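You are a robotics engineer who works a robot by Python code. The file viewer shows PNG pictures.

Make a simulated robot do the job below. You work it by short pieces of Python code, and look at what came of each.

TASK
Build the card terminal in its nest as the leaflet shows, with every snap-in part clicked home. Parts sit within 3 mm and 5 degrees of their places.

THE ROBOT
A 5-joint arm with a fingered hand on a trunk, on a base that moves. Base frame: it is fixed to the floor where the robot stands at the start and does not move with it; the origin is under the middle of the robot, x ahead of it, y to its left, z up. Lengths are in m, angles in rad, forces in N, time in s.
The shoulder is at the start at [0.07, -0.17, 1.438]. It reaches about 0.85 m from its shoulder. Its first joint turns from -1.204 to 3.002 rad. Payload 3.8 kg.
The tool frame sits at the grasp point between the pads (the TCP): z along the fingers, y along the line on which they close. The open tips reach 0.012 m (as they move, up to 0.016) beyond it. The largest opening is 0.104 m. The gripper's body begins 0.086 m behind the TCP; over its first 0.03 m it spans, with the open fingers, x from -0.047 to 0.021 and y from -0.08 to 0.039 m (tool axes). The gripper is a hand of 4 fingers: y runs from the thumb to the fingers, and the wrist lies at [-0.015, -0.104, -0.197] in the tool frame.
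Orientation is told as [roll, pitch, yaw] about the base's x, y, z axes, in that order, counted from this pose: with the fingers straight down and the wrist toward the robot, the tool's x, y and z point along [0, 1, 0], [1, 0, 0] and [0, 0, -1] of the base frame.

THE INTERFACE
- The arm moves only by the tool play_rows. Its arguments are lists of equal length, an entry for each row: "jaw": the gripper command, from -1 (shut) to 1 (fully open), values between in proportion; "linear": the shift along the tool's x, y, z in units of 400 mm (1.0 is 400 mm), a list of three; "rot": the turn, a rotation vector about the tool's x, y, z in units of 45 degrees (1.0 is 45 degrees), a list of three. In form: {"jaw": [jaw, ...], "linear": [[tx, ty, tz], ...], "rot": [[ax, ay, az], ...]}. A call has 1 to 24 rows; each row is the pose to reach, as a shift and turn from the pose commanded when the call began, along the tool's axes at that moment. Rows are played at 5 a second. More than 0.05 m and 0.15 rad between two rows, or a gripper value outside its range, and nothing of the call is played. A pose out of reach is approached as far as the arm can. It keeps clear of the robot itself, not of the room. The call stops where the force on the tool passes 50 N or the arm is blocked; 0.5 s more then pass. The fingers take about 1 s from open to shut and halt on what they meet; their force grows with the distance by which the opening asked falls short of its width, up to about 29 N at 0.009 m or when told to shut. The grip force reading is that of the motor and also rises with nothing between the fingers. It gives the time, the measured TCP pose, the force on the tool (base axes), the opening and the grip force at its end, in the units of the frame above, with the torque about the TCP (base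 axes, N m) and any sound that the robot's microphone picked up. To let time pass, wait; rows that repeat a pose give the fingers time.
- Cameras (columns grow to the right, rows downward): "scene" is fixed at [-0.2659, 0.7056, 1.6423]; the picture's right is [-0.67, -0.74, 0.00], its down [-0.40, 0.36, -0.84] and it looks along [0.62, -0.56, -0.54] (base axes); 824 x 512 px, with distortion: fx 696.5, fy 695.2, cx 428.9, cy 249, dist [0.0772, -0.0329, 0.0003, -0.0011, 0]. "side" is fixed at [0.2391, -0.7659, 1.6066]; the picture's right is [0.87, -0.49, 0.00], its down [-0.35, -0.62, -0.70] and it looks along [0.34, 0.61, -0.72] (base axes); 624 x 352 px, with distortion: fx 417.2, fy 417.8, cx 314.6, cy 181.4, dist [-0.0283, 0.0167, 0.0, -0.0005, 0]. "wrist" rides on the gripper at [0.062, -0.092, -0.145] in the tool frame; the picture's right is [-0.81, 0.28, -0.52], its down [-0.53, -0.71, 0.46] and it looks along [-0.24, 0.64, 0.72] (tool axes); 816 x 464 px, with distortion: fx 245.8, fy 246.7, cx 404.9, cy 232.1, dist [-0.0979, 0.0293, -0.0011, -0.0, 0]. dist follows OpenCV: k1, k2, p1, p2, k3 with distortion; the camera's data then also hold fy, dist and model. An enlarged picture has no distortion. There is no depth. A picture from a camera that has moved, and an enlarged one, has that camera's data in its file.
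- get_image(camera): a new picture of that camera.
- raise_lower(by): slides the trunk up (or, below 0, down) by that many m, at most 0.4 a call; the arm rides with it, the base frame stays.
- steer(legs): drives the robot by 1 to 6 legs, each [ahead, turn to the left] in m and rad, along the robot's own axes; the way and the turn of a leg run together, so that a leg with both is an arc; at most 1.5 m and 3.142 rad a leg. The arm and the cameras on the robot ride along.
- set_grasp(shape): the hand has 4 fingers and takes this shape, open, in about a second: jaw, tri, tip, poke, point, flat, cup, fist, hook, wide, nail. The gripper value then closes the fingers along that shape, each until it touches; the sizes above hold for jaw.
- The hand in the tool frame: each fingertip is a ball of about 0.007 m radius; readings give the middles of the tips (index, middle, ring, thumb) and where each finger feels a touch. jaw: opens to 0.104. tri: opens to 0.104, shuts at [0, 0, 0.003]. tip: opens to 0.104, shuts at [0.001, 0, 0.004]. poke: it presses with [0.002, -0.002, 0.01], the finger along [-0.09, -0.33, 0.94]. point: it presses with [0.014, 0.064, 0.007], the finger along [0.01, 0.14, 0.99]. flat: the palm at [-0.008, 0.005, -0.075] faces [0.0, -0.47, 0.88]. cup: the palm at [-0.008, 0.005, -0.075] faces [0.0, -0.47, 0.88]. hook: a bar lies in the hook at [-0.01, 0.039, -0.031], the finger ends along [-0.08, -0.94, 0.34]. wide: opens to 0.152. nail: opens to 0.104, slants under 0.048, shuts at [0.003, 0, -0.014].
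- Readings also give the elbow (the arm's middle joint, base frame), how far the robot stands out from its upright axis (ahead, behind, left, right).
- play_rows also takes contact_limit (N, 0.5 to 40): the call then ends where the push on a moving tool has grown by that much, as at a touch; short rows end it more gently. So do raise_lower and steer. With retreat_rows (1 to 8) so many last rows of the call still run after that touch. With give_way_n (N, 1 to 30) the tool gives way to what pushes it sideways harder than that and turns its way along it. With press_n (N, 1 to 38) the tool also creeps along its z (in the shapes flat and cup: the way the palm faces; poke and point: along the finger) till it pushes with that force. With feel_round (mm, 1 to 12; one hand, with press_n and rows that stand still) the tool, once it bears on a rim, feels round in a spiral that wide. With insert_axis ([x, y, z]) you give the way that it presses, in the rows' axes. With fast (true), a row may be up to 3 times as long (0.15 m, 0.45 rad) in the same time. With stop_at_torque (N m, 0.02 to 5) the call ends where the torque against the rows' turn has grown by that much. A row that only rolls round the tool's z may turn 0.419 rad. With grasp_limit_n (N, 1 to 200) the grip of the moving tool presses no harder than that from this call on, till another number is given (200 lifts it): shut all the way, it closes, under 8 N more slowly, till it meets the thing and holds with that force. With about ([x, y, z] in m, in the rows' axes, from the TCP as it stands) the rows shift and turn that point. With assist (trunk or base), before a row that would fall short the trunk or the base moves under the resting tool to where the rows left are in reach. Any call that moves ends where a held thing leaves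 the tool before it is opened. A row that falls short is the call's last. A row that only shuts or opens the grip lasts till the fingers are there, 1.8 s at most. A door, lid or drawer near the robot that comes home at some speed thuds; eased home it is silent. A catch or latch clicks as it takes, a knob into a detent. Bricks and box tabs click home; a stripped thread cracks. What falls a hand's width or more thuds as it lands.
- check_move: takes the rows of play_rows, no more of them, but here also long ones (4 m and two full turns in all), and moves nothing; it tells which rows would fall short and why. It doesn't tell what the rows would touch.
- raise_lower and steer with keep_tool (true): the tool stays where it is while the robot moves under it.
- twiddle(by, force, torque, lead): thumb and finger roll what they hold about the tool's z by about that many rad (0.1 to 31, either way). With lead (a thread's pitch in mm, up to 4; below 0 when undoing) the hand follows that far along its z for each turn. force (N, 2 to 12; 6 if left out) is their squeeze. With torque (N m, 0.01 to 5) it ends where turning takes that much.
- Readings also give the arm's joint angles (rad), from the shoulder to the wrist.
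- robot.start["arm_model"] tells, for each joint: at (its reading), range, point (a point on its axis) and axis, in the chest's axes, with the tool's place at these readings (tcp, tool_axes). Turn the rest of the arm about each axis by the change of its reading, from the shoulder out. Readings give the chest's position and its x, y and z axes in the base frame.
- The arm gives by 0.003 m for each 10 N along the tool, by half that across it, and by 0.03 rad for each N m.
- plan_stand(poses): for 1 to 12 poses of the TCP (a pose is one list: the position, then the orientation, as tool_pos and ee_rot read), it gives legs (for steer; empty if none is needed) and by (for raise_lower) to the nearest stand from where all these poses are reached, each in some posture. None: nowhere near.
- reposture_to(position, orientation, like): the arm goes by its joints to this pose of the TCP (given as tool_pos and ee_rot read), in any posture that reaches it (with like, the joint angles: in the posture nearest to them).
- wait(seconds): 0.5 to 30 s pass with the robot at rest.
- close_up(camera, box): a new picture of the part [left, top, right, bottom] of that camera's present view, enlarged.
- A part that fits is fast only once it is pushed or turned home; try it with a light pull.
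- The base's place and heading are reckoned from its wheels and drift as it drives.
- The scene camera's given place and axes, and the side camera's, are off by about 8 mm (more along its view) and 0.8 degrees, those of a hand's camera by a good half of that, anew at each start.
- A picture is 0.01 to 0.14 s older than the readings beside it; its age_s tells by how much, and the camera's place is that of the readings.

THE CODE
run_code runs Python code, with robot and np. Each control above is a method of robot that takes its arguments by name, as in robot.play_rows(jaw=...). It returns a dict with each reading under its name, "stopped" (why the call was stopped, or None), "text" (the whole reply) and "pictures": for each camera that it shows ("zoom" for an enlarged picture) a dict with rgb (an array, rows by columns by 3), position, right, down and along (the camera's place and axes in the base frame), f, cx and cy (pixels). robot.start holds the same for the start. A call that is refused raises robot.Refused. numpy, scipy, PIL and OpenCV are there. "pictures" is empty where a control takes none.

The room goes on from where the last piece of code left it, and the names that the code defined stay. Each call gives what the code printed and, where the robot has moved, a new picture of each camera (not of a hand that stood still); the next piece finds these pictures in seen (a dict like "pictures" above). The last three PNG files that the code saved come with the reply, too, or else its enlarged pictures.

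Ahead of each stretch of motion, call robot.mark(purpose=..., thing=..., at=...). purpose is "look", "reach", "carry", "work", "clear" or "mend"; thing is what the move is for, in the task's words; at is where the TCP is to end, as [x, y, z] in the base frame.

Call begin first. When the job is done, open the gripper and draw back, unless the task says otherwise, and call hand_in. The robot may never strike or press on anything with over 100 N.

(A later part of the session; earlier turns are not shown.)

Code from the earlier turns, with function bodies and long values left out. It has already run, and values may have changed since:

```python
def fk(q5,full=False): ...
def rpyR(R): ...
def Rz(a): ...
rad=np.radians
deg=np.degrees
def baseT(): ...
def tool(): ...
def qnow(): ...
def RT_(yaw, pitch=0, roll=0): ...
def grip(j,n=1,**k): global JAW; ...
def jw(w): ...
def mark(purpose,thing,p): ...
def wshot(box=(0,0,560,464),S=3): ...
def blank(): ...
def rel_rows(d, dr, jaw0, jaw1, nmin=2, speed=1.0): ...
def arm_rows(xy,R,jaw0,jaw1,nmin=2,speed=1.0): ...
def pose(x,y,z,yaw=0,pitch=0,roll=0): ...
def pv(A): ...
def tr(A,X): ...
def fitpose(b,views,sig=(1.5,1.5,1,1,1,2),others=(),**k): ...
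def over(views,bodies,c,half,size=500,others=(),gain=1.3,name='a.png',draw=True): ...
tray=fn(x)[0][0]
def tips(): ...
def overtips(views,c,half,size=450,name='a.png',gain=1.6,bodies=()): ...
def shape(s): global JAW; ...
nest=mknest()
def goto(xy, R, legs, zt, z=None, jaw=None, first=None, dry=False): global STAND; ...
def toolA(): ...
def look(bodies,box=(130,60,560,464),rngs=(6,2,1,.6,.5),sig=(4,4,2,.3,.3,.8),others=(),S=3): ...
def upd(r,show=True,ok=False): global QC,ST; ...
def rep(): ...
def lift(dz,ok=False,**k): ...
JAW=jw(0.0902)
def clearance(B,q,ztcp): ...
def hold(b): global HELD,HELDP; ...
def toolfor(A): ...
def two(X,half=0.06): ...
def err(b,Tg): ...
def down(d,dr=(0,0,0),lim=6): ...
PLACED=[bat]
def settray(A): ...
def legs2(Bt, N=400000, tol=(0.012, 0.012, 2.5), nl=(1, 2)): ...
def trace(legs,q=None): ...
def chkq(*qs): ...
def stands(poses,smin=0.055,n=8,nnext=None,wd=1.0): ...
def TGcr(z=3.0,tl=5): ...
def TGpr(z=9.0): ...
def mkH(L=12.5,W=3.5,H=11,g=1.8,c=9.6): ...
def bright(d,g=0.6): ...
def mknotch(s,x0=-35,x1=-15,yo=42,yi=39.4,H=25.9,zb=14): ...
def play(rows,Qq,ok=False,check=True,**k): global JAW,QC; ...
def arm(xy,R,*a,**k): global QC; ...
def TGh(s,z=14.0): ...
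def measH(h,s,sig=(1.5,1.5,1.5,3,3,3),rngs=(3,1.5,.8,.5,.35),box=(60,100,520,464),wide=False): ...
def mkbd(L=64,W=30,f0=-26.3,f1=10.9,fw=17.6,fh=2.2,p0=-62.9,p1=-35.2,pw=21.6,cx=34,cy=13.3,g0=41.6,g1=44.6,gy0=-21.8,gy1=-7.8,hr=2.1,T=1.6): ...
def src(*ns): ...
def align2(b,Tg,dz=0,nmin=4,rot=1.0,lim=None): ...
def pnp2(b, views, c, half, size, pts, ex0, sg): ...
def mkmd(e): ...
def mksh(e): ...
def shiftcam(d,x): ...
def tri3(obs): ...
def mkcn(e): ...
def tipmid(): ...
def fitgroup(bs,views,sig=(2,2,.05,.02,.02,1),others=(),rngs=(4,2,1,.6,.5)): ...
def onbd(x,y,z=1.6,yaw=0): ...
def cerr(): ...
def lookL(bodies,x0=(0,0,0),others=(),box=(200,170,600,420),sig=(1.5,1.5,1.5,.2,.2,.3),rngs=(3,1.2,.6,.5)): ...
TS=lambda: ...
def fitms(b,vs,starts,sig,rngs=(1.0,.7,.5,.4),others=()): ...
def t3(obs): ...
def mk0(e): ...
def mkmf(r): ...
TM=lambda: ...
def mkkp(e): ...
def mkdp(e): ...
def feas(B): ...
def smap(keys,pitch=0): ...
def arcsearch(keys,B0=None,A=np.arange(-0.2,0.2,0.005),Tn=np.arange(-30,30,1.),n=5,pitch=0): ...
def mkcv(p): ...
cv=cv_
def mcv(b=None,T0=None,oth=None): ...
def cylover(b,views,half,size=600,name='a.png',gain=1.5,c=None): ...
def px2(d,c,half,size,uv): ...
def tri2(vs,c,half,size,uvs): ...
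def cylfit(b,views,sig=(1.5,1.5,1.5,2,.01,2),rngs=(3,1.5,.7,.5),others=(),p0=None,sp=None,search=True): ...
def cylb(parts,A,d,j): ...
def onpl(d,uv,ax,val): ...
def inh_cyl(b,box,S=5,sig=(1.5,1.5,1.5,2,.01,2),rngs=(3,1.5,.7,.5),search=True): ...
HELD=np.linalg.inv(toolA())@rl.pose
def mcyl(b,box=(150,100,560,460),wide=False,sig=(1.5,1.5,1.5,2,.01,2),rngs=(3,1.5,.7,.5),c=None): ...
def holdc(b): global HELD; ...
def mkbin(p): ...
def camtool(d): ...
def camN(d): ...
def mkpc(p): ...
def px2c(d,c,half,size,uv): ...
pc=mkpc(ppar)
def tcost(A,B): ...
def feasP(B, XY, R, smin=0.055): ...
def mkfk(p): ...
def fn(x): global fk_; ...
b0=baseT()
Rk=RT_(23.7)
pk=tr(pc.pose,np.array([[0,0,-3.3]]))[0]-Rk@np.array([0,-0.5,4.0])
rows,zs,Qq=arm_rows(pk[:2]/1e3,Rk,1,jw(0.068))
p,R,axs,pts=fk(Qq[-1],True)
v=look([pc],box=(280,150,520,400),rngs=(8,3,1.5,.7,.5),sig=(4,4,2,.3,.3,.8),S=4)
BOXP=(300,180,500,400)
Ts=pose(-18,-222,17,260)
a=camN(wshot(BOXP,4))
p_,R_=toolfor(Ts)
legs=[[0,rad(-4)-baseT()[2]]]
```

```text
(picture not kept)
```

```python
blank()
goto(p_[:2],R_,legs,0.05,z=0.028,first='drive');print(ST['touch'])
pc.pose=toolA()@HELD;fv=two(pc.pose[:3,3]/1e3,0.075)
fitpose(pc,fv,sig=(3,3,2,2,2,1.5),rngs=(8,3,1.5,.7,.5));print(pv(np.linalg.inv(toolA())@pc.pose))
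over(fv,[pc],pc.pose[:3,3],75,size=700,gain=2)
```

```text
clear arm-first -0.000 drive-first 0.040 pre 0.116 z end 0.050 rows 14 q [-1.05  2.12  1.14  1.21  0.82] via [ 0.13 -0.05]
base [-0.3996  0.2916] -4.0 None
t=778.2 tcp [ -19.6 -219.1   30.9] rpy [ 1.2   0.23 80.87] F [0.5, 0.5, -0.8] w 0.0531 gf 5.8  
[[0.0091, 0.0266, 0.0041], [-0.009, 0.0273, 0.0039], None, [0.0002, -0.0327, 0.0028]]
fit [((192, 166), 'inl 158', '0.03'), ((240, 219), 'inl 183', '0.05')] sd [0.05 0.05 0.06 0.12 0.12 0.11]
paper cover [ -17.47 -221.52   31.05  -99.62   -0.24   -0.83]
[  -2.48   -2.08   -0.15  -89.5     0.   -179.63]
at 778 s; pictures: scene, wrist, side, z.png, a.png
```

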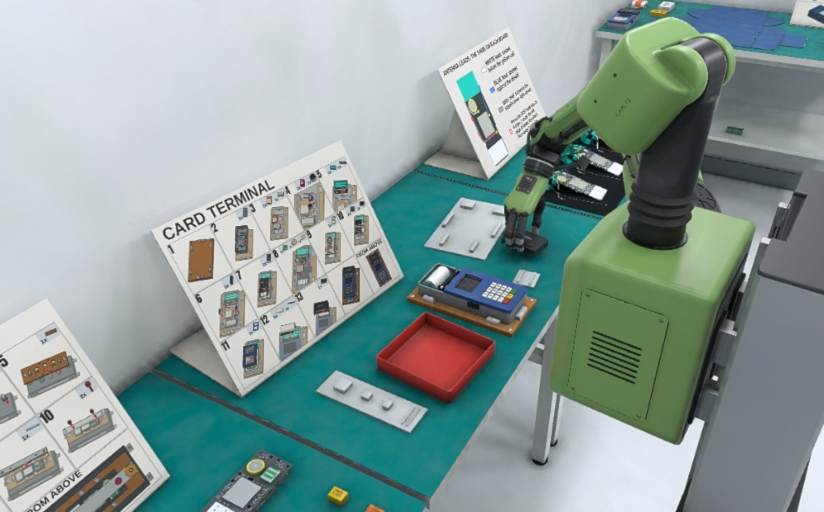

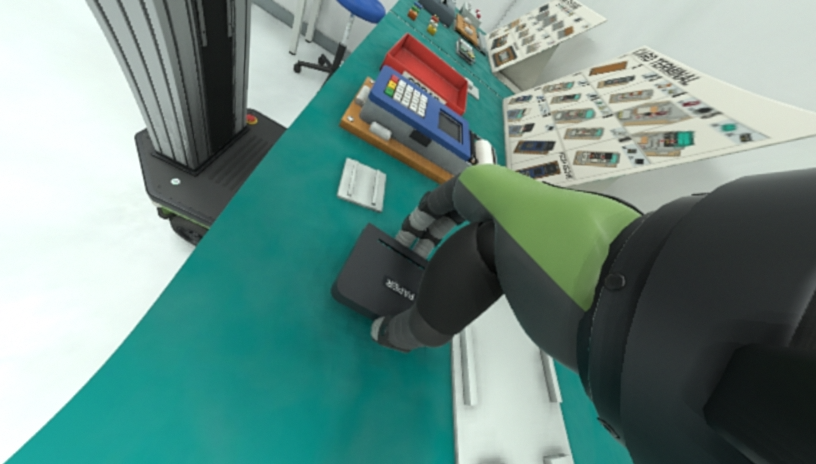

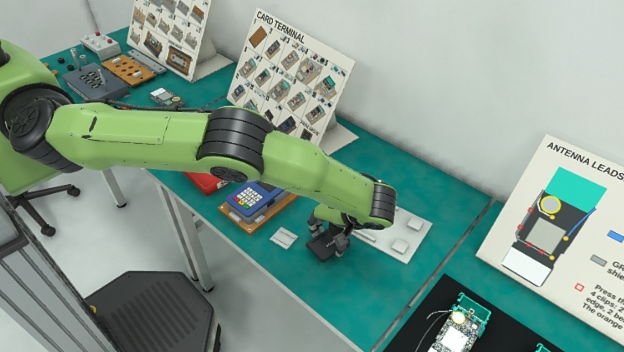

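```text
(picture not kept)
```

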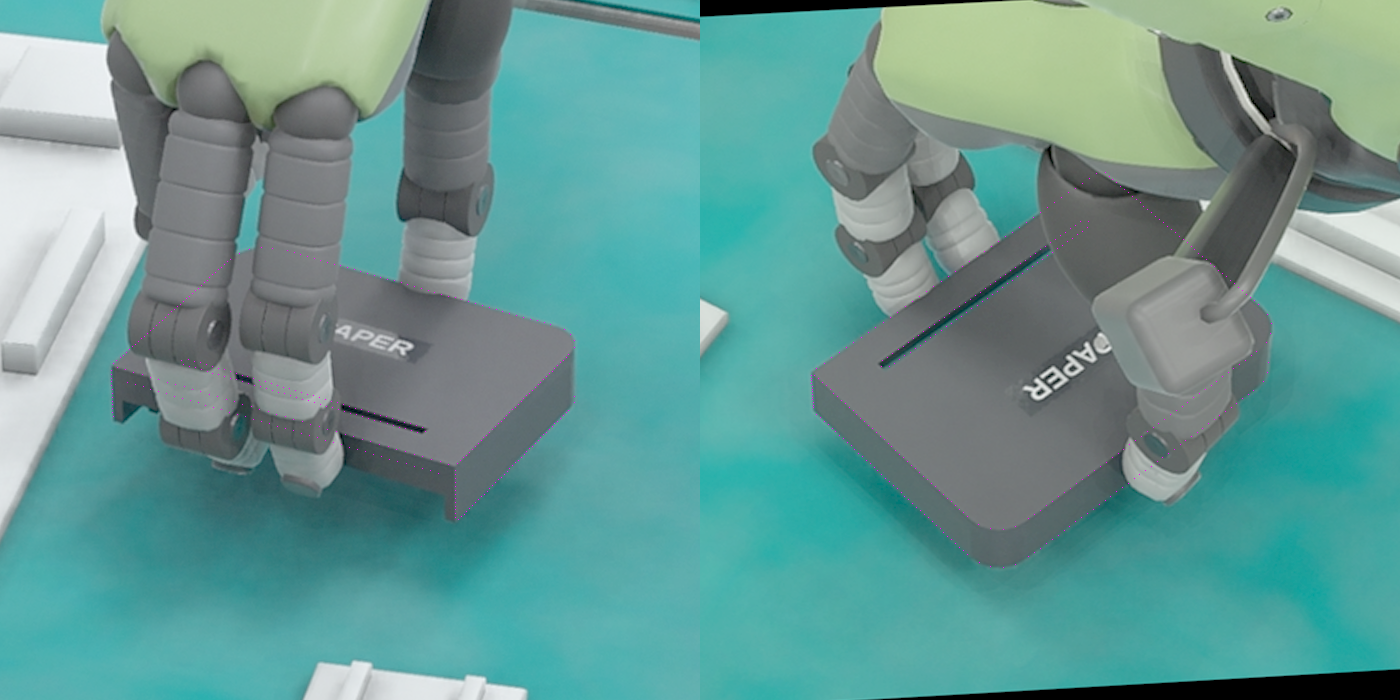

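```python
blank()
lift(-0.0155,ok=True,contact_limit=2.5)
mark('clear','paper cover',tool()[0]+[0,0,0.02])
grip(jw(0.072),1);hold(None);QC=qnow()
pc.pose[2,3]=17;pc.pose=pose(pc.pose[0,3],pc.pose[1,3],17,pv(pc.pose)[3]);fv=two(pc.pose[:3,3]/1e3,0.075)
fitpose(pc,fv,sig=(2,2,.5,.3,.3,1.5),rngs=(4,1.5,.7,.5))
yw=pv(pc.pose)[3]+90;Rk=RT_(yw,0,-0.4);pk=tr(pc.pose,np.array([[2.5,0,-6.0]]))[0]-Rk@np.array([0,-0.5,4.0]);print(yw,pk)
rows,zs,Qq=arm_rows(pk[:2]/1e3,Rk,JAW,jw(0.094));print((zs*1e3).round(0),Qq[-1].round(2),robot.check_move(**rows)['text'][:40])
```

```text
t=780.1 tcp [ -18.7 -219.4   14.7] rpy [ 1.15  0.11 80.82] F [-0.3, 0.5, 1.8] w 0.053 gf 6.1 the force on the tool changed by as much as was asked; the commanded pose is now the measured one 
t=781.9 tcp [ -19.5 -219.1   14.9] rpy [ 1.15  0.11 80.82] F [-1.2, -0.5, 0.4] w 0.0705 gf 0.0  {'mean force': [-0.24, 0.02, 0.47]}
fit [((201, 174), 'inl 167', '0.04'), ((250, 230), 'inl 228', '0.03')] sd [0.05 0.05 0.06 0.11 0.14 0.11]
paper cover [ -17.5  -221.81   17.04  -99.7    -0.03   -0.11]
-9.700000000000003 [ -17.4658 -224.3511   15.0413]
[ 15.  14.  12.   8.   2.  -7. -17. -29. -41. -53. -63. -71. -77. -81. -83. -84. -85. -85.] [-0.93  1.78  1.71 -0.21  1.86] every row is in reach
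fingertips at the
at 782 s; pictures: scene, wrist, side, z.png
```

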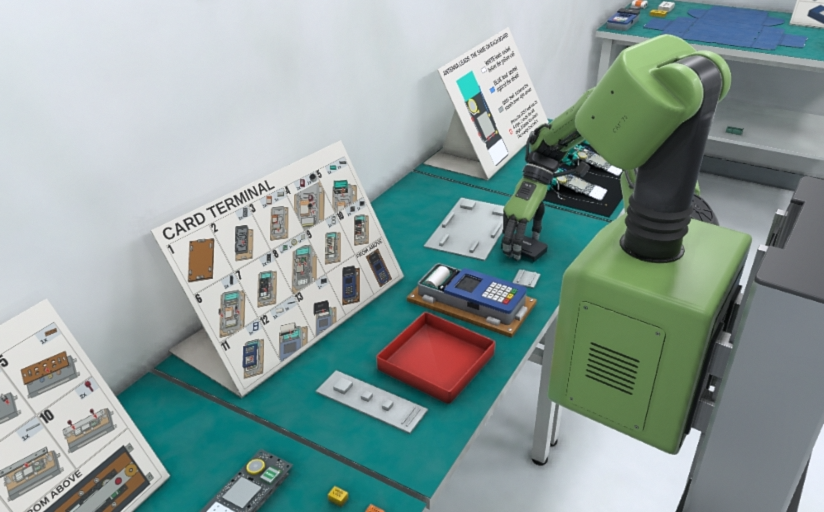

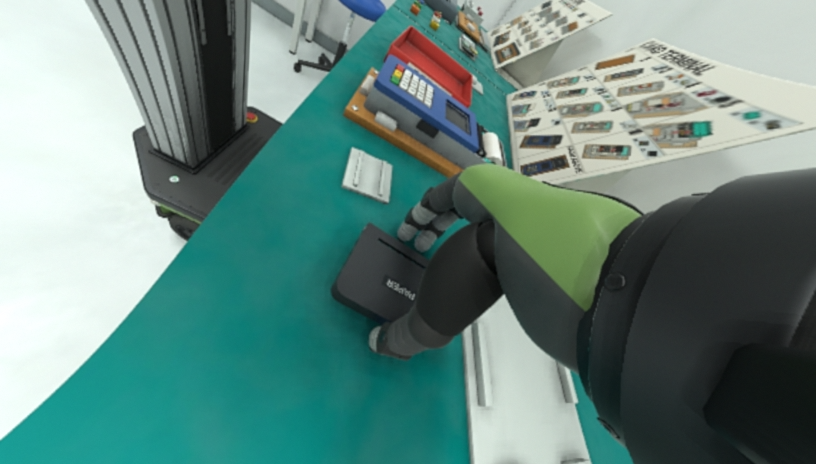

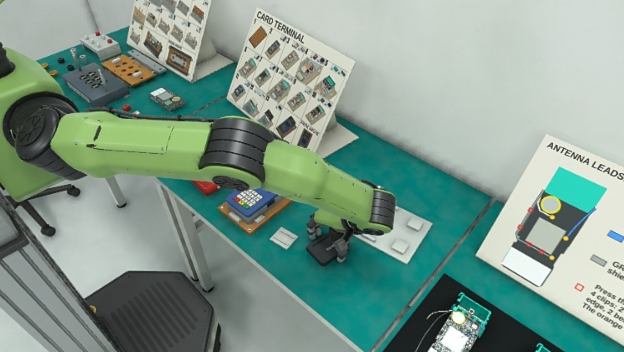

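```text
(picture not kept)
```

```python
blank()
mark('reach','paper cover',pk/1e3)
arm(pk[:2]/1e3,Rk,jw(0.094),zmin=0.040)
v=look([pc],box=(260,150,520,420),rngs=(6,3,1.5,.7,.5),sig=(3,3,2,.3,.3,.8),S=4)
print(tr(np.linalg.inv(pc.pose),np.r_[[tool()[0]*1e3],tips()[[0,1,3]]]).round(1));print(ST['fingertips'])
overtips([v]+two(pc.pose[:3,3]/1e3,0.08),pc.pose[:3,3]+[0,0,5],75,size=600,bodies=[pc],gain=2)
```

```text
t=787.6 tcp [ -17.2 -223.6   39.4] rpy [ 0.17 -0.46 -9.82] F [0.6, 0.2, -0.9] w 0.0915 gf 0.0  
fit [((279, 167), 'inl 126', '0.03')] sd [0.09 0.16 0.38 0.34 0.28 0.14]
cam moved [ 2.63  1.32  0.03 -0.05 -0.14  0.33]
tcp moved by [2.63 1.32 0.03] turn [-0.05 -0.14  0.33]
[[  0.    2.9  22.4]
 [ -9.4  56.7  19.2]
 [  8.2  56.8  19.5]
 [  0.3 -51.8  19.1]]
[[0.0092, 0.0538, 0.0038], [-0.0084, 0.0538, 0.0035], [-0.0249, -0.0061, -0.056], [-0.0001, -0.0548, 0.0028]]
at 788 s; pictures: scene, wrist, side, z.png, a.png
```

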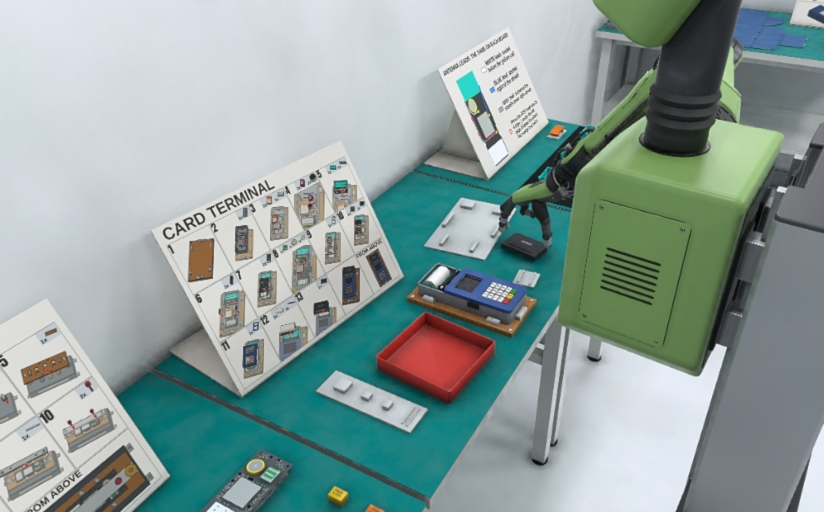

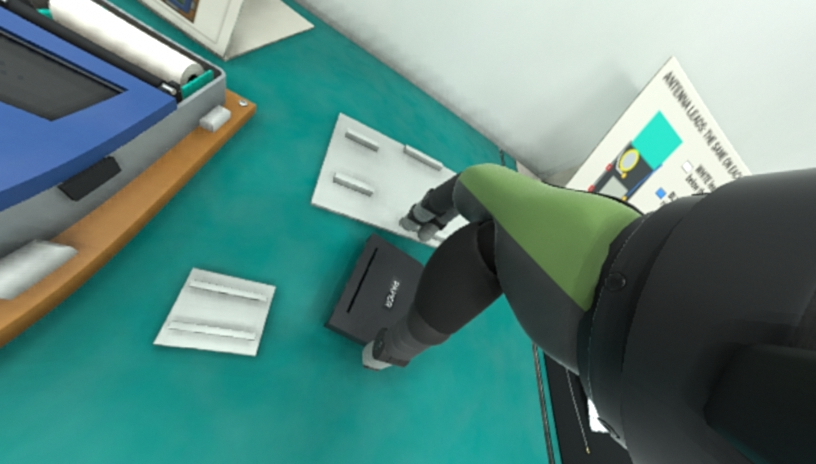

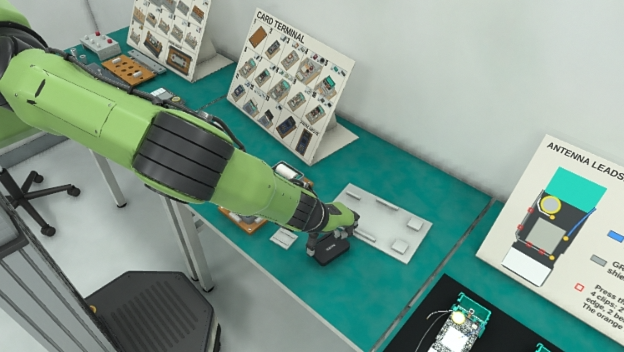

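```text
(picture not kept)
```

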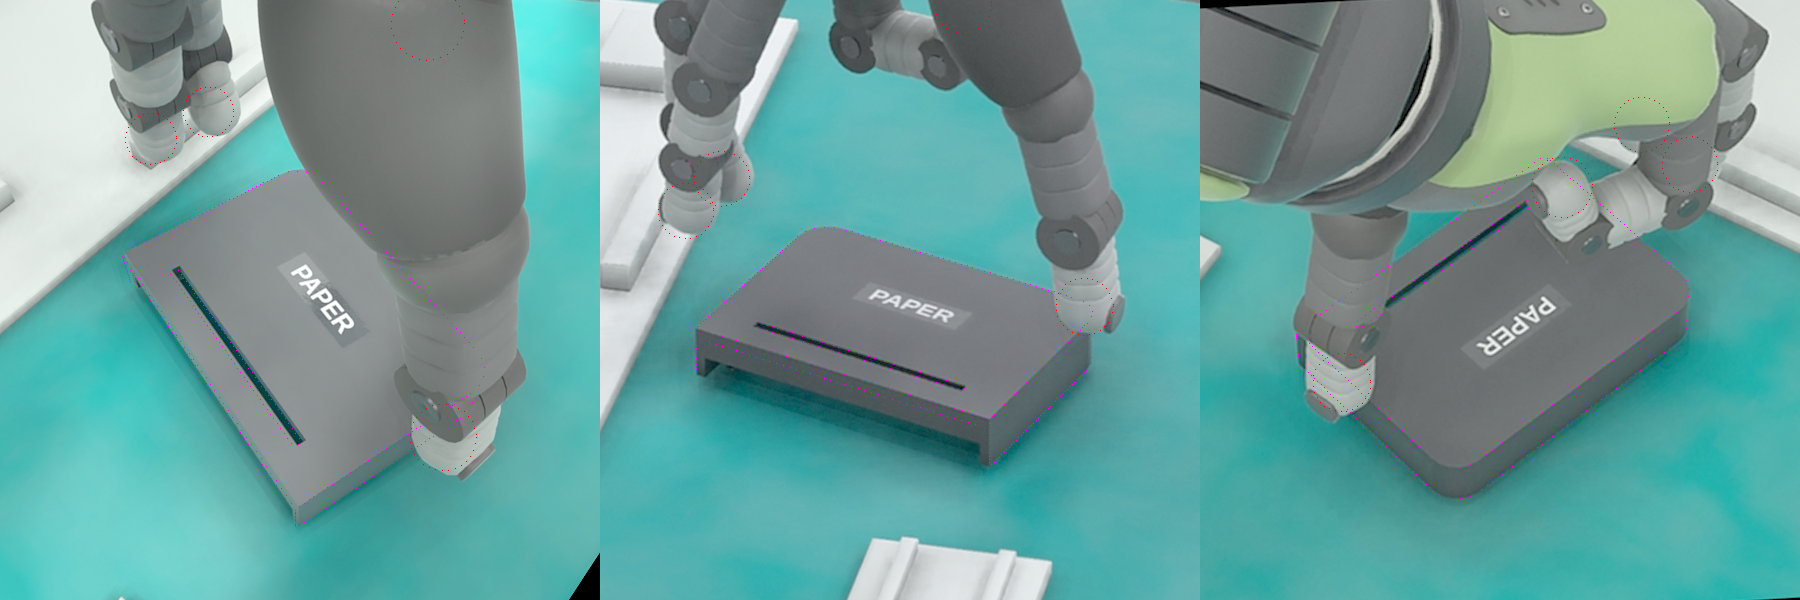

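```python
blank()
Tg=tr(pc.pose,np.array([[1.6,0.7,0]]))[0];d=Tg-tool()[0]*1e3;d[2]=-24.2;print(d)
down(d,lim=3)
grip(-1,2,grasp_limit_n=6);print(ST['touch'],ST['fingertips'])
BOXP=(280,180,500,410)
a=camN(wshot(BOXP,4))
fitpose(pc,[a],sig=(2,2,1,1,1,1.5),rngs=(3,1.5,.7,.5));hold(pc);H0=HELD.copy();print(pv(HELD))
print(tr(np.linalg.inv(pc.pose),tr(toolA(),np.array([t for t in ST['touch'] if t])*1e3)).round(1))
Tq=tray.pose@pose(98-29.65,0,40);p_,R_=toolfor(Tq);print(p_,deg(rpyR(R_)))
for h in (10,13,16,19):
    try: print(h,end=' ');goto(p_[:2],R_,[[0,rad(h)-baseT()[2]]],0.075,dry=True)
    except Exception as e: print(e)
```

```text
[ -2.5135  -1.1692 -24.2   ]
t=790.4 tcp [ -17.7 -224.7   14.8] rpy [ 0.06 -0.46 -9.32] F [0.3, 0.5, 0.6] w 0.0915 gf 0.1  
t=791.9 tcp [ -17.6 -224.7   15. ] rpy [ 0.06 -0.46 -9.32] F [-0.2, 0.7, 0.0] w 0.0818 gf 5.9  {'mean force': [-0.05, -0.08, -0.07]}
[[0.0094, 0.0431, 0.0028], [-0.0081, 0.043, 0.004], None, [0.0, -0.0415, 0.0024]] [[0.0085, 0.0483, 0.0043], [-0.0079, 0.0476, 0.0042], [-0.0247, -0.0072, -0.0616], [-0.0006, -0.0472, 0.0022]]
fit [((246, 197), 'inl 186', '0.03')] sd [0.2  0.14 0.47 0.39 0.32 0.11]
paper cover [ -16.95 -221.68   17.04  -99.67   -0.2    -0.61]
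[   3.04    0.18   -2.05 -179.66    0.26  178.94]
[[ -6.6  43.   -4. ]
 [ 10.9  43.   -5.3]
 [  3.3 -41.6  -5.2]]
[0.072  0.0005 0.0478] [ 0.3335 -1.0431 90.4971]
10 clear arm-first 0.111 drive-first 0.057 pre 0.060 z end 0.154 rows 16 q [-0.93  2.14  1.6   0.78  0.96] via [-0.01 -0.1 ]
13 clear arm-first 0.096 drive-first 0.035 pre 0.060 z end 0.125 rows 15 q [-0.99  2.06  1.57  0.75  0.91] via [-0.03 -0.12]
16 clear arm-first 0.085 drive-first 0.012 pre 0.061 z end 0.101 rows 15 q [-1.03  1.99  1.54  0.74  0.87] via [-0.05 -0.14]
19 clear arm-first 0.077 drive-first -0.013 pre 0.065 z end 0.086 rows 14 q [-1.07  1.92  1.51  0.73  0.83] via [-0.08 -0.16]
at 792 s; pictures: scene, wrist, side, z.png
```

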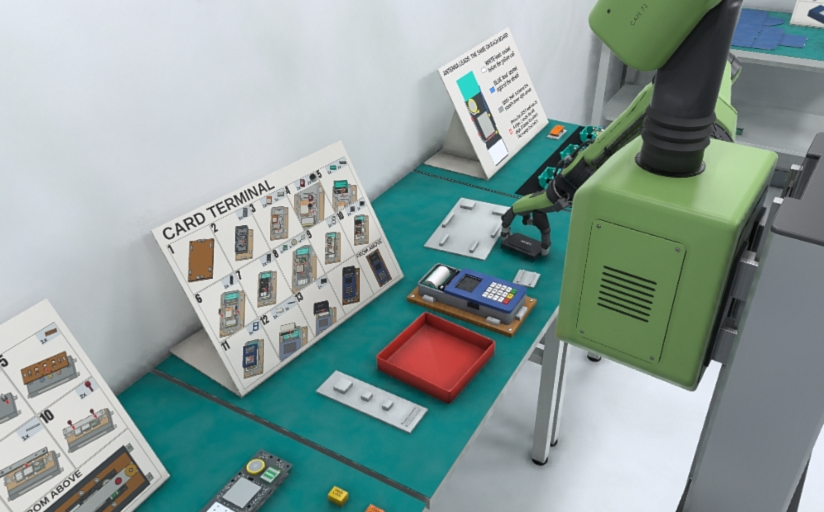

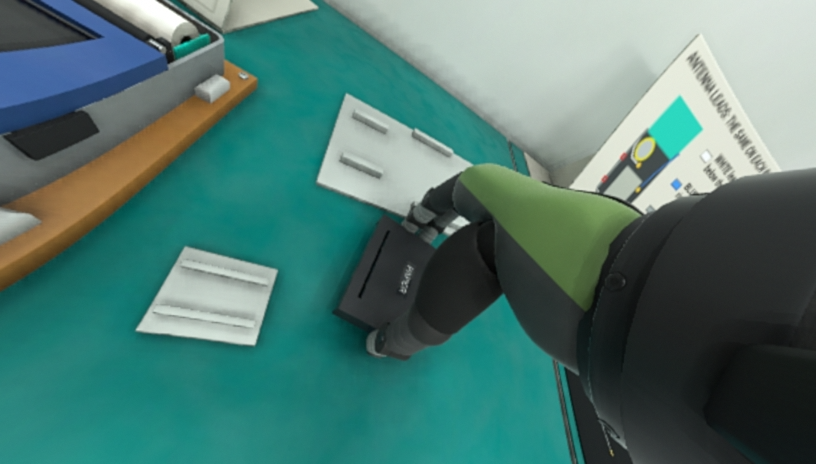

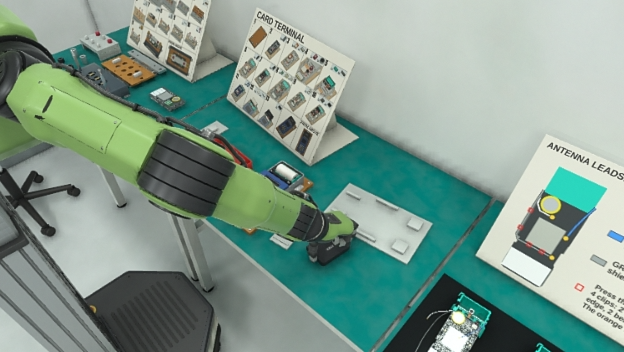

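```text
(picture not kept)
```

```python
blank()
mark('carry','paper cover',p_)
goto(p_[:2],R_,[[0,rad(13)-baseT()[2]]],0.040,z=p_[2]+0.017,first='arm');print(ST['touch'])
def mpc(wide=False,sig=(1,1,1.5,1,1,1)):
    fv=two([0.01,0,0.04],0.12)
    P0=tray.pose.copy();fitpose(tray,fv,sig=(.4,.4,.03,.02,.02,.25),rngs=(1.5,.6,.5),others=[nest,pc]+PLACED,show=False);A=tray.pose;tray.pose=P0;settray(A)
    fitpose(pc,fv,sig=(4,4,2,2,2,1.5) if wide else sig,rngs=(10,3,1.5,.7,.5) if wide else (3,1.5,.7,.5),others=[cv,tray]);print(err(pc,tray.pose@pose(98-29.65,0,40)));return fv
pc.pose=toolA()@HELD;fv=mpc(True)
over(fv,[pc,tray],pc.pose[:3,3]-[0,0,12],70,size=800,gain=1.8)
```

```text
clear arm-first 0.079 drive-first 0.021 pre 0.025 z end 0.090 rows 15 q [-0.99  2.06  1.57  0.75  0.91] via [-0.03 -0.12]
base [-0.401   0.2875] 13.1 None
t=798.6 tcp [70.   0.9 64.3] rpy [-0.06 -0.97 90.6 ] F [0.4, -0.1, 0.1] w 0.0806 gf 6.1  
[[0.0089, 0.0431, 0.0039], [-0.0086, 0.0433, 0.0042], None, [-0.0001, -0.0408, 0.0031]]
tray [ 0.56  0.39  9.99  0.17  0.07 -0.02]
fit [((228, 183), 'inl 156', '0.05'), ((262, 220), 'inl 195', '0.05')] sd [0.05 0.07 0.07 0.09 0.15 0.09]
paper cover [66.88 -0.49 66.82  0.32  1.02  0.24]
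[-2.08 -1.1  16.92  0.26  0.95  0.15]
at 799 s; pictures: scene, wrist, side, z.png, a.png
```

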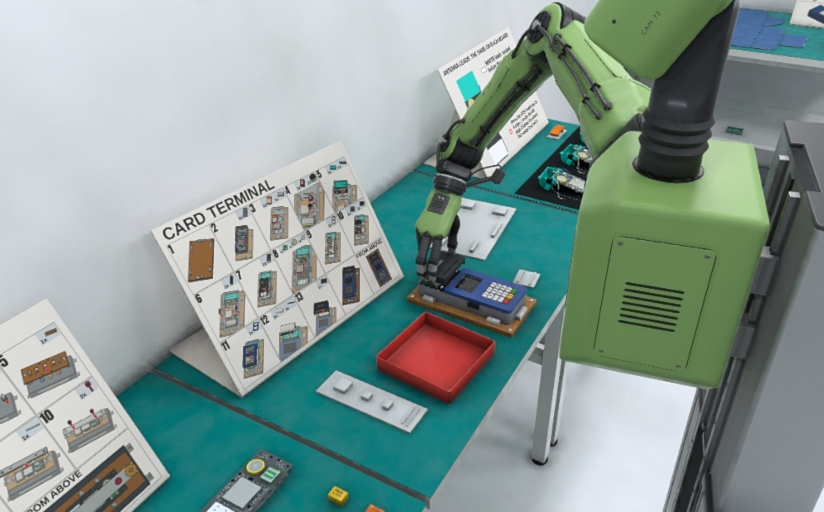

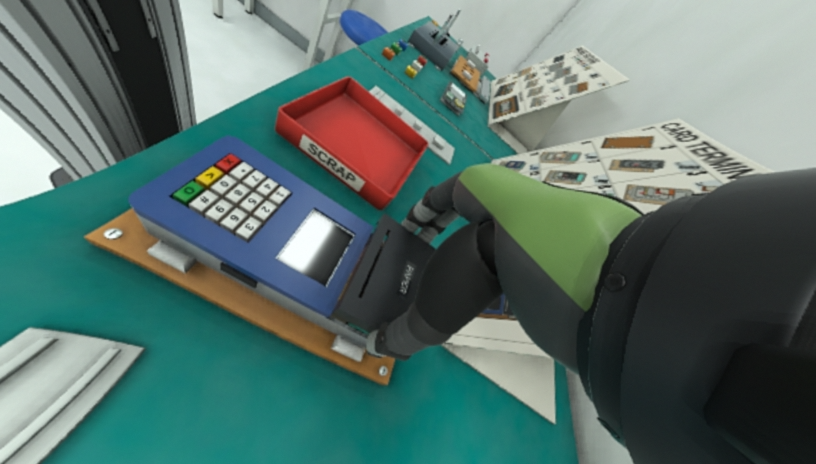

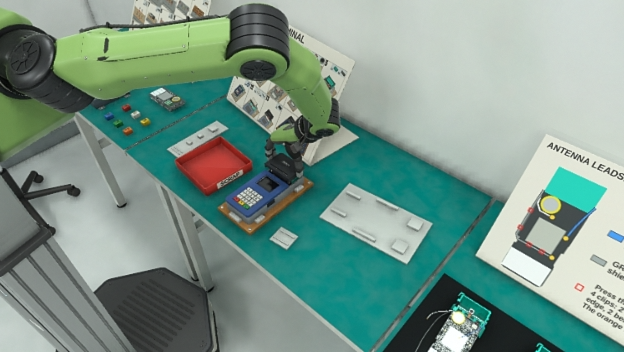

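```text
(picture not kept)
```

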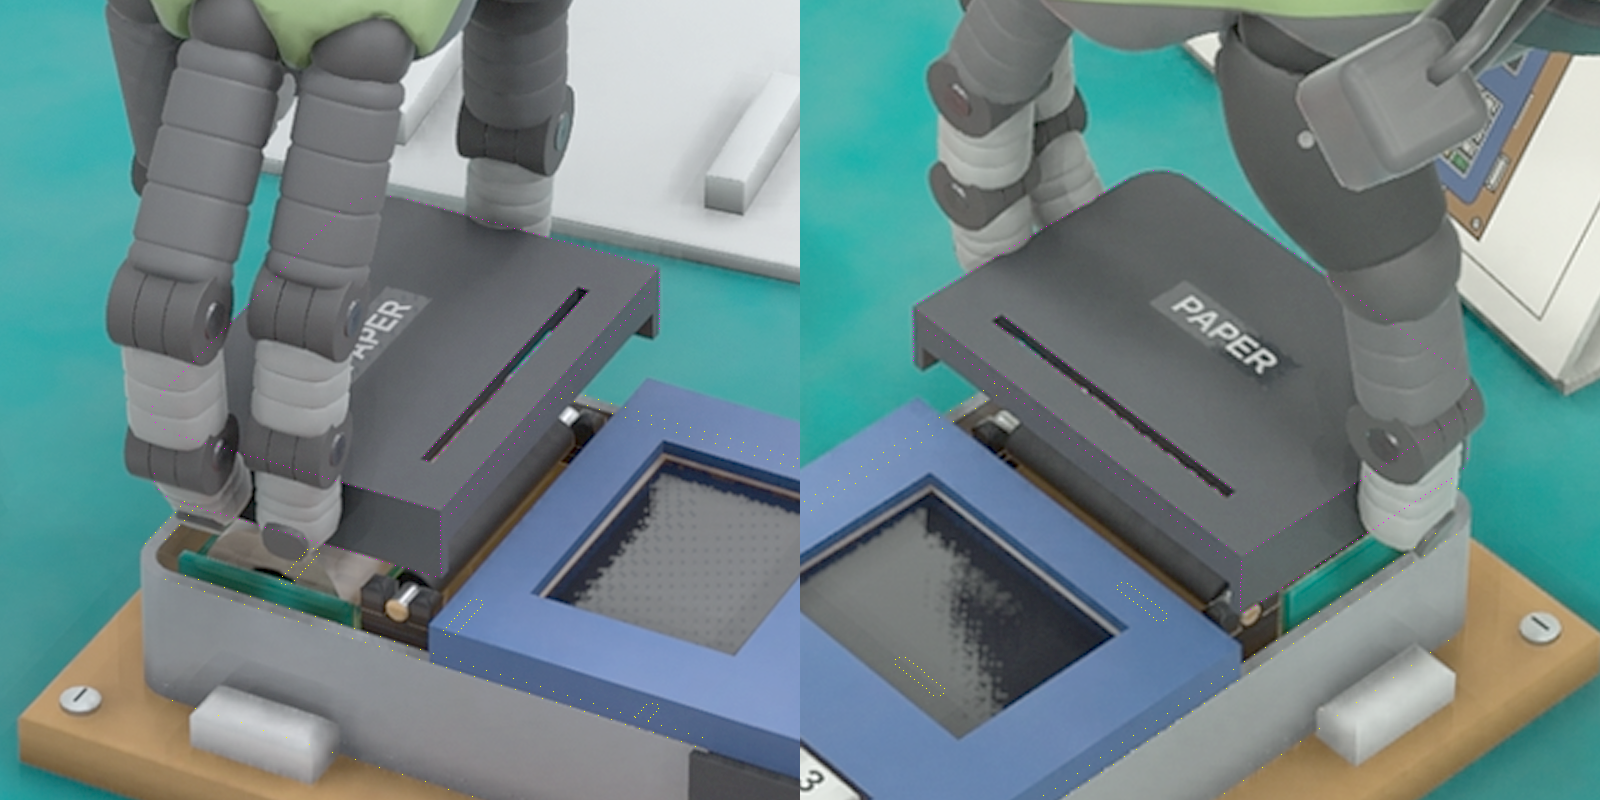

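```python
blank()
hold(pc);Tq=tray.pose@pose(98-29.65+0.15,0,40)
align2(pc,Tq,dz=9.8,lim=2.5);print(ST['touch'])
fv=mpc()
```

```text
align by [ 2.28  1.08 -7.07] [-0.26 -0.95 -0.15]
t=800.8 tcp [73.5  1.9 57.4] rpy [-0.57 -0.57 90.6 ] F [-0.5, -0.7, -0.3] w 0.0815 gf 5.9  
[[0.0089, 0.0431, 0.0041], [-0.0081, 0.0419, 0.0045], None, [0.0002, -0.041, 0.0029]]
tray [ 0.56  0.39  9.98  0.18  0.07 -0.03]
fit [((225, 183), 'inl 160', '0.04'), ((263, 222), 'inl 211', '0.05')] sd [0.05 0.06 0.07 0.08 0.16 0.09]
paper cover [69.51  0.95 59.02  0.16 -0.58 -0.12]
[ 0.54  0.33  9.12 -0.09 -0.65 -0.01]
at 801 s; pictures: scene, wrist, side, z.png
```

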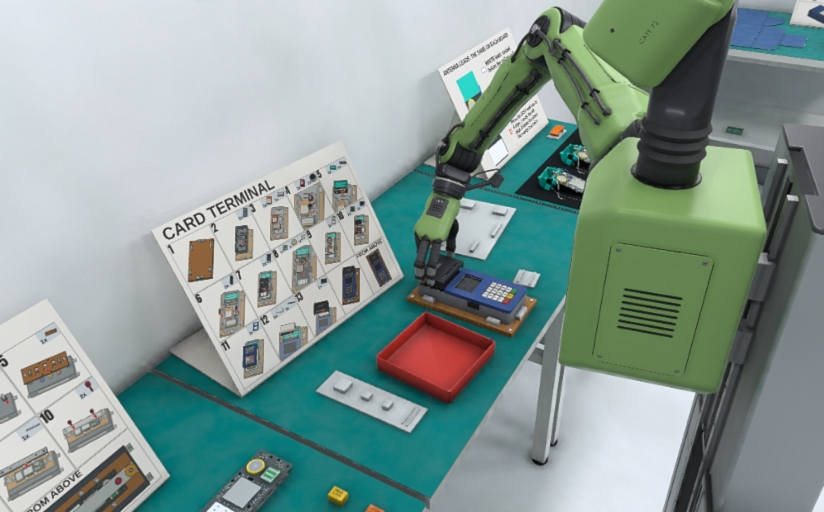

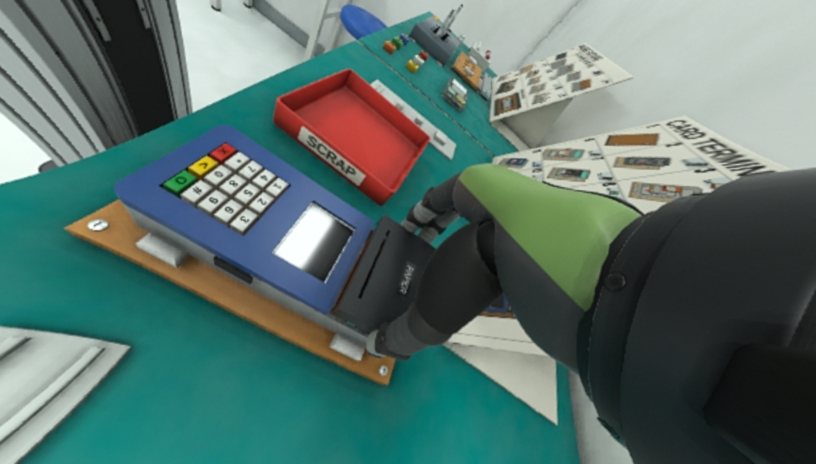

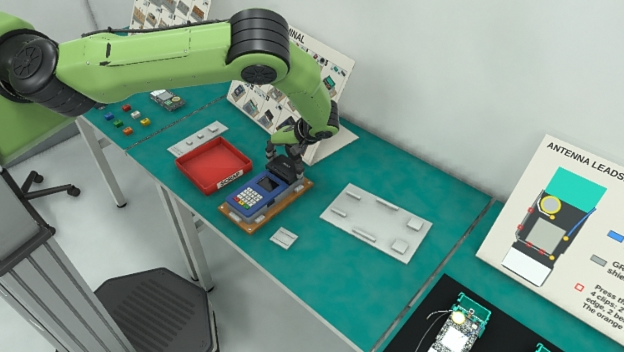

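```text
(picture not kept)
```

```python
blank()
hold(pc)
down([-0.55,-0.3,-4.9],dr=(0,0.4,0),lim=2.5);print(ST['touch'])
pc.pose=toolA()@HELD;fv=mpc()
over(fv,[pc,tray],pc.pose[:3,3]-[0,0,12],60,size=800,gain=1.8,draw=False)
```

```text
t=802.4 tcp [74.8  1.8 52.3] rpy [-0.69 -0.69 90.66] F [0.0, -0.4, -0.1] w 0.0815 gf 5.6  
[[0.009, 0.0427, 0.0036], [-0.0082, 0.0421, 0.0046], None, [-0.0003, -0.0406, 0.0026]]
tray [ 0.57  0.39  9.98  0.18  0.07 -0.03]
fit [((227, 191), 'inl 165', '0.05'), ((262, 233), 'inl 194', '0.06')] sd [0.05 0.07 0.07 0.08 0.17 0.09]
paper cover [69.65  0.84 54.01  0.17 -0.62 -0.06]
[ 0.69  0.23  4.11 -0.03 -0.69 -0.01]
at 802 s; pictures: scene, wrist, side, z.png, a.png
```

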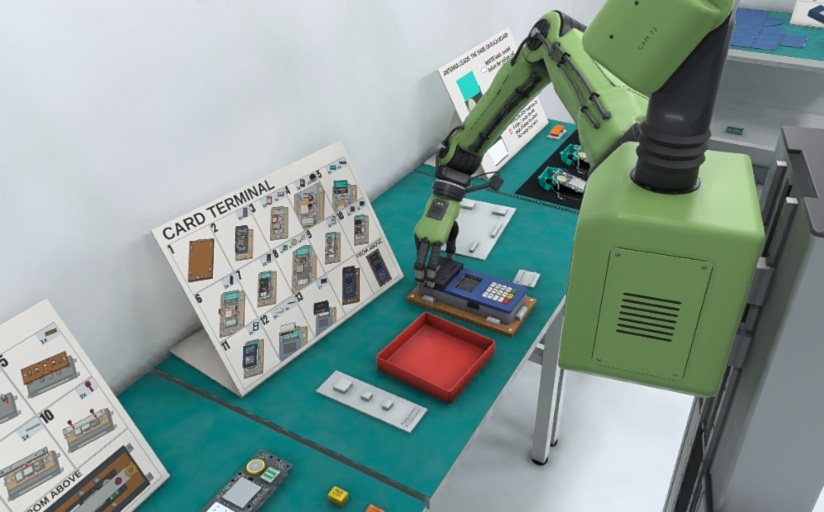

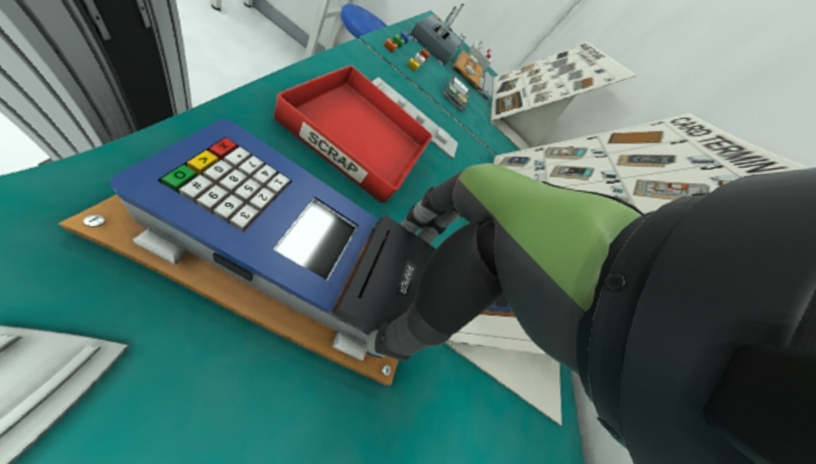

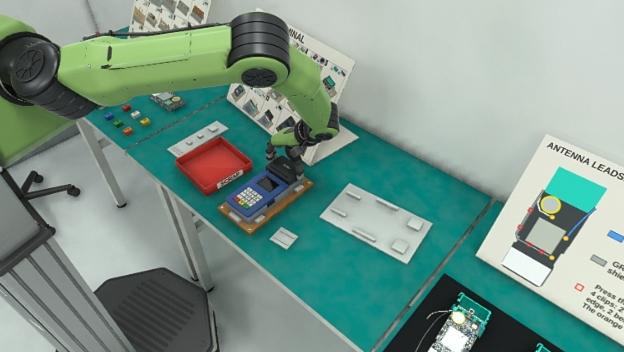

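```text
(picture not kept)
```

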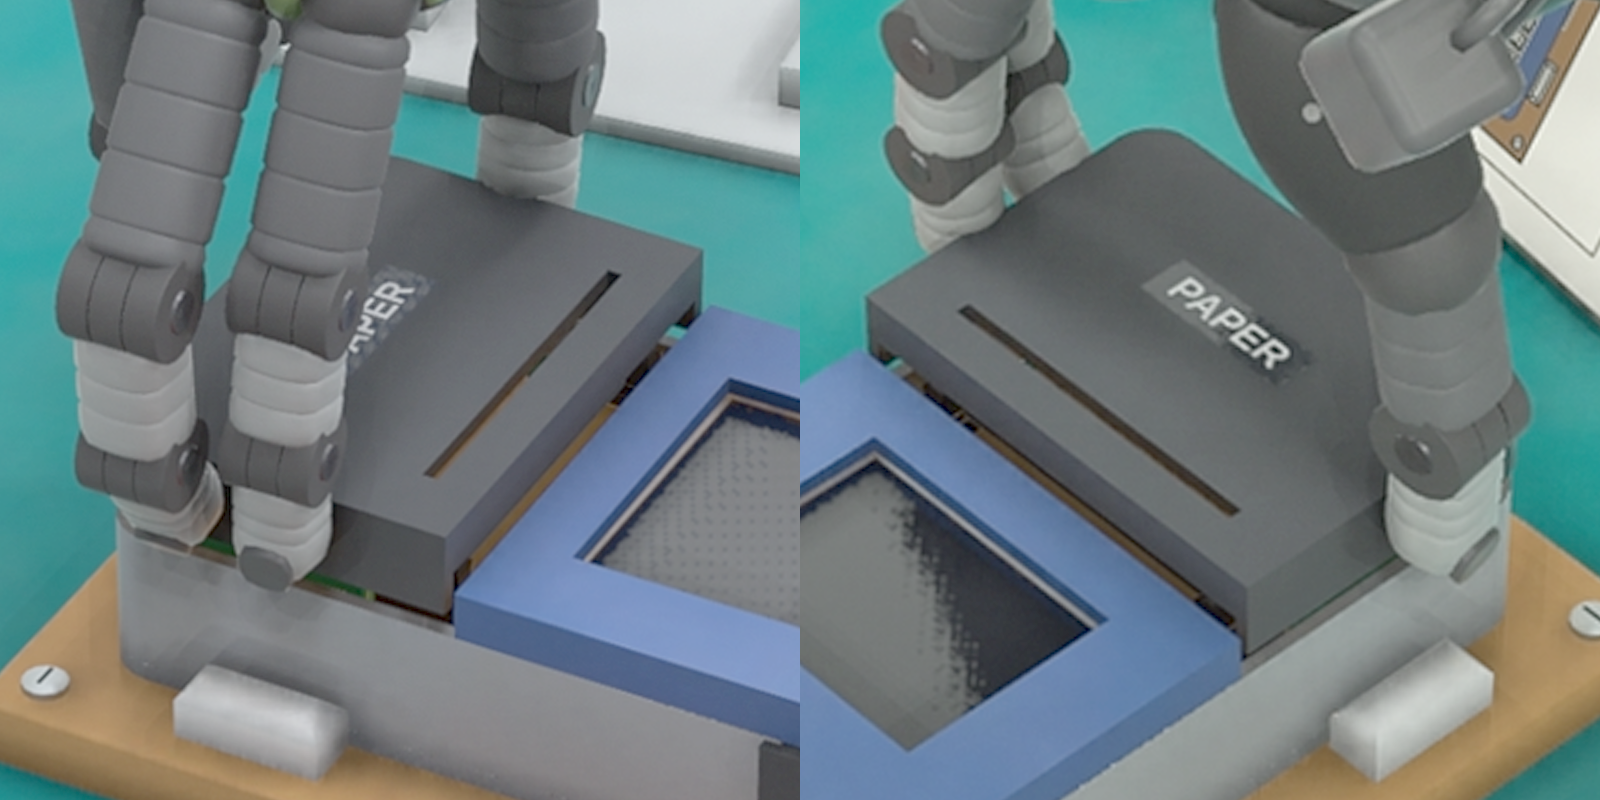

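```python
blank()
hold(pc)
rows,dz,Qq=rel_rows(np.array([-0.85,-0.25,0])/1e3,np.zeros(3),JAW,JAW);print(dz*1e3);play(rows,Qq);rep()
pc.pose=toolA()@HELD;fv=mpc();e=err(pc,tray.pose@pose(98-29.65,0,40))
if abs(e[0])<0.5 and abs(e[1])<0.45:
    hold(pc);lift(-(e[2]+0.3)/1e3,ok=True,contact_limit=3);print(ST['touch'])
    pc.pose=toolA()@HELD;fv=mpc()
over(fv,[pc,tray],pc.pose[:3,3]-[0,0,12],60,size=800,gain=1.8,draw=False)
```

```text
[ 0.     -0.4981 -0.9946]
t=803.0 tcp [72.6  0.9 51.5] rpy [-0.69 -0.69 90.66] F [0.6, 0.2, -0.5] w 0.0815 gf 6.6  
tray [ 0.57  0.39  9.98  0.18  0.06 -0.03]
fit [((223, 217), 'inl 190', '0.04'), ((261, 232), 'inl 197', '0.08')] sd [0.05 0.07 0.07 0.08 0.16 0.09]
paper cover [68.66 -0.25 52.87  0.16 -0.6  -0.07]
[-0.31 -0.88  2.97 -0.04 -0.66 -0.03]
at 803 s; pictures: scene, wrist, side, z.png, a.png
```

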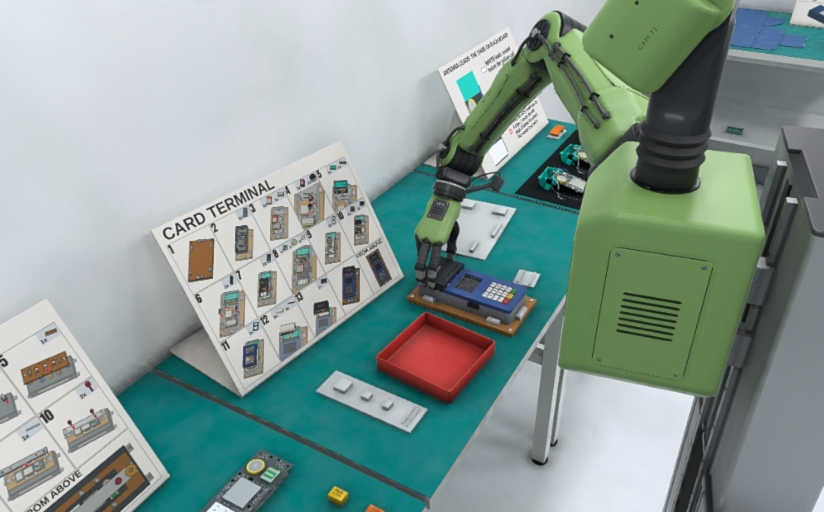

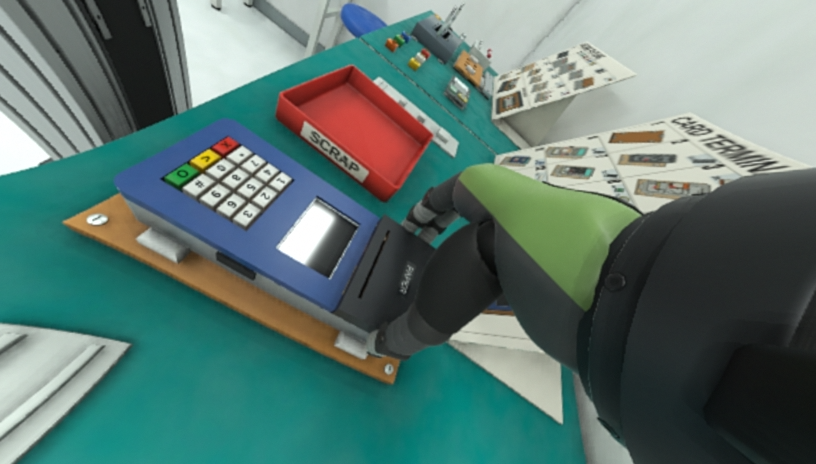

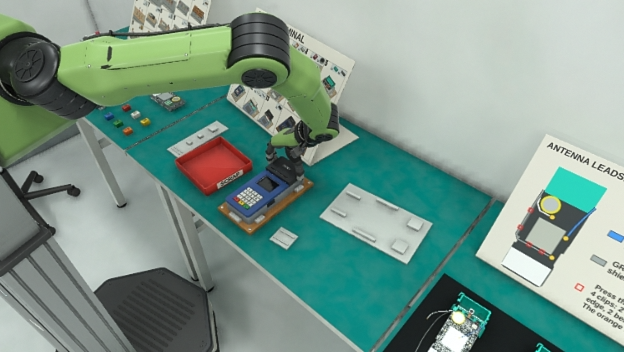

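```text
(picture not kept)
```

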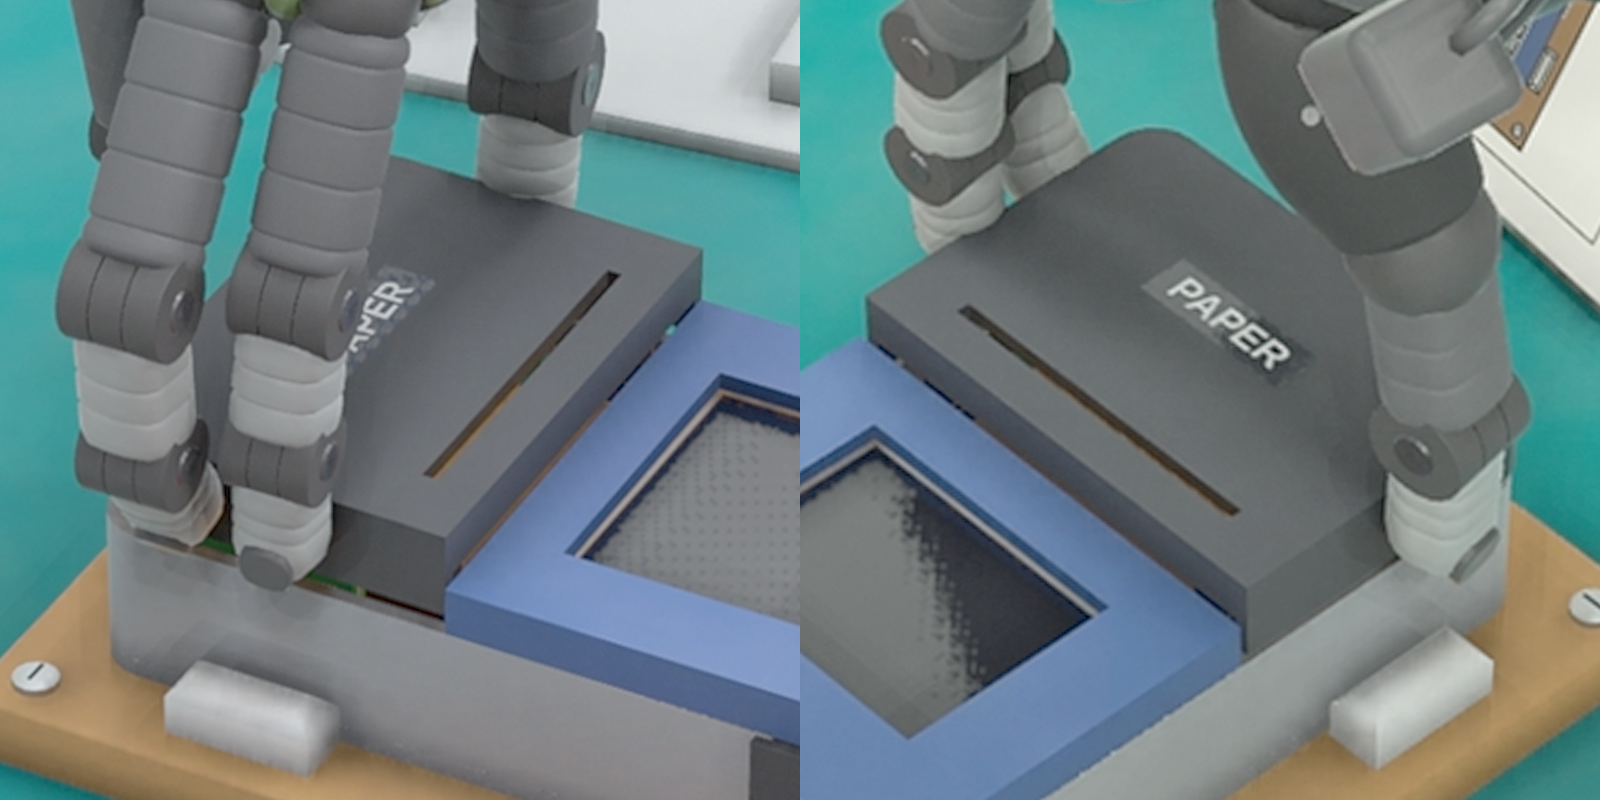

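```python
blank()
hold(pc)
rows,dz,Qq=rel_rows(np.array([0.15,0.75,0])/1e3,np.zeros(3),JAW,JAW);print(dz*1e3);play(rows,Qq);rep()
pc.pose=toolA()@HELD;fv=mpc();e=err(pc,tray.pose@pose(98-29.65,0,40))
if abs(e[0])<0.6 and abs(e[1])<0.55:
    hold(pc);lift(-(e[2]+0.3)/1e3,ok=True,contact_limit=3);print(ST['touch'])
    pc.pose=toolA()@HELD;fv=mpc()
over(fv,[pc,tray],pc.pose[:3,3]-[0,0,12],60,size=800,gain=1.8,draw=False)
```

```text
[0.     0.1932 0.3874]
t=803.5 tcp [73.8  2.  51.2] rpy [-0.69 -0.74 90.66] F [-0.4, 0.7, 0.8] w 0.0815 gf 5.4  
tray [ 0.58  0.39  9.98  0.18  0.06 -0.03]
fit [((224, 206), 'inl 169', '0.05'), ((264, 247), 'inl 216', '0.07')] sd [0.05 0.06 0.07 0.08 0.17 0.1 ]
paper cover [68.33  0.48 53.25  0.19 -0.54  0.03]
[-0.63 -0.15  3.35  0.06 -0.6   0.01]
at 804 s; pictures: scene, wrist, side, z.png, a.png
```

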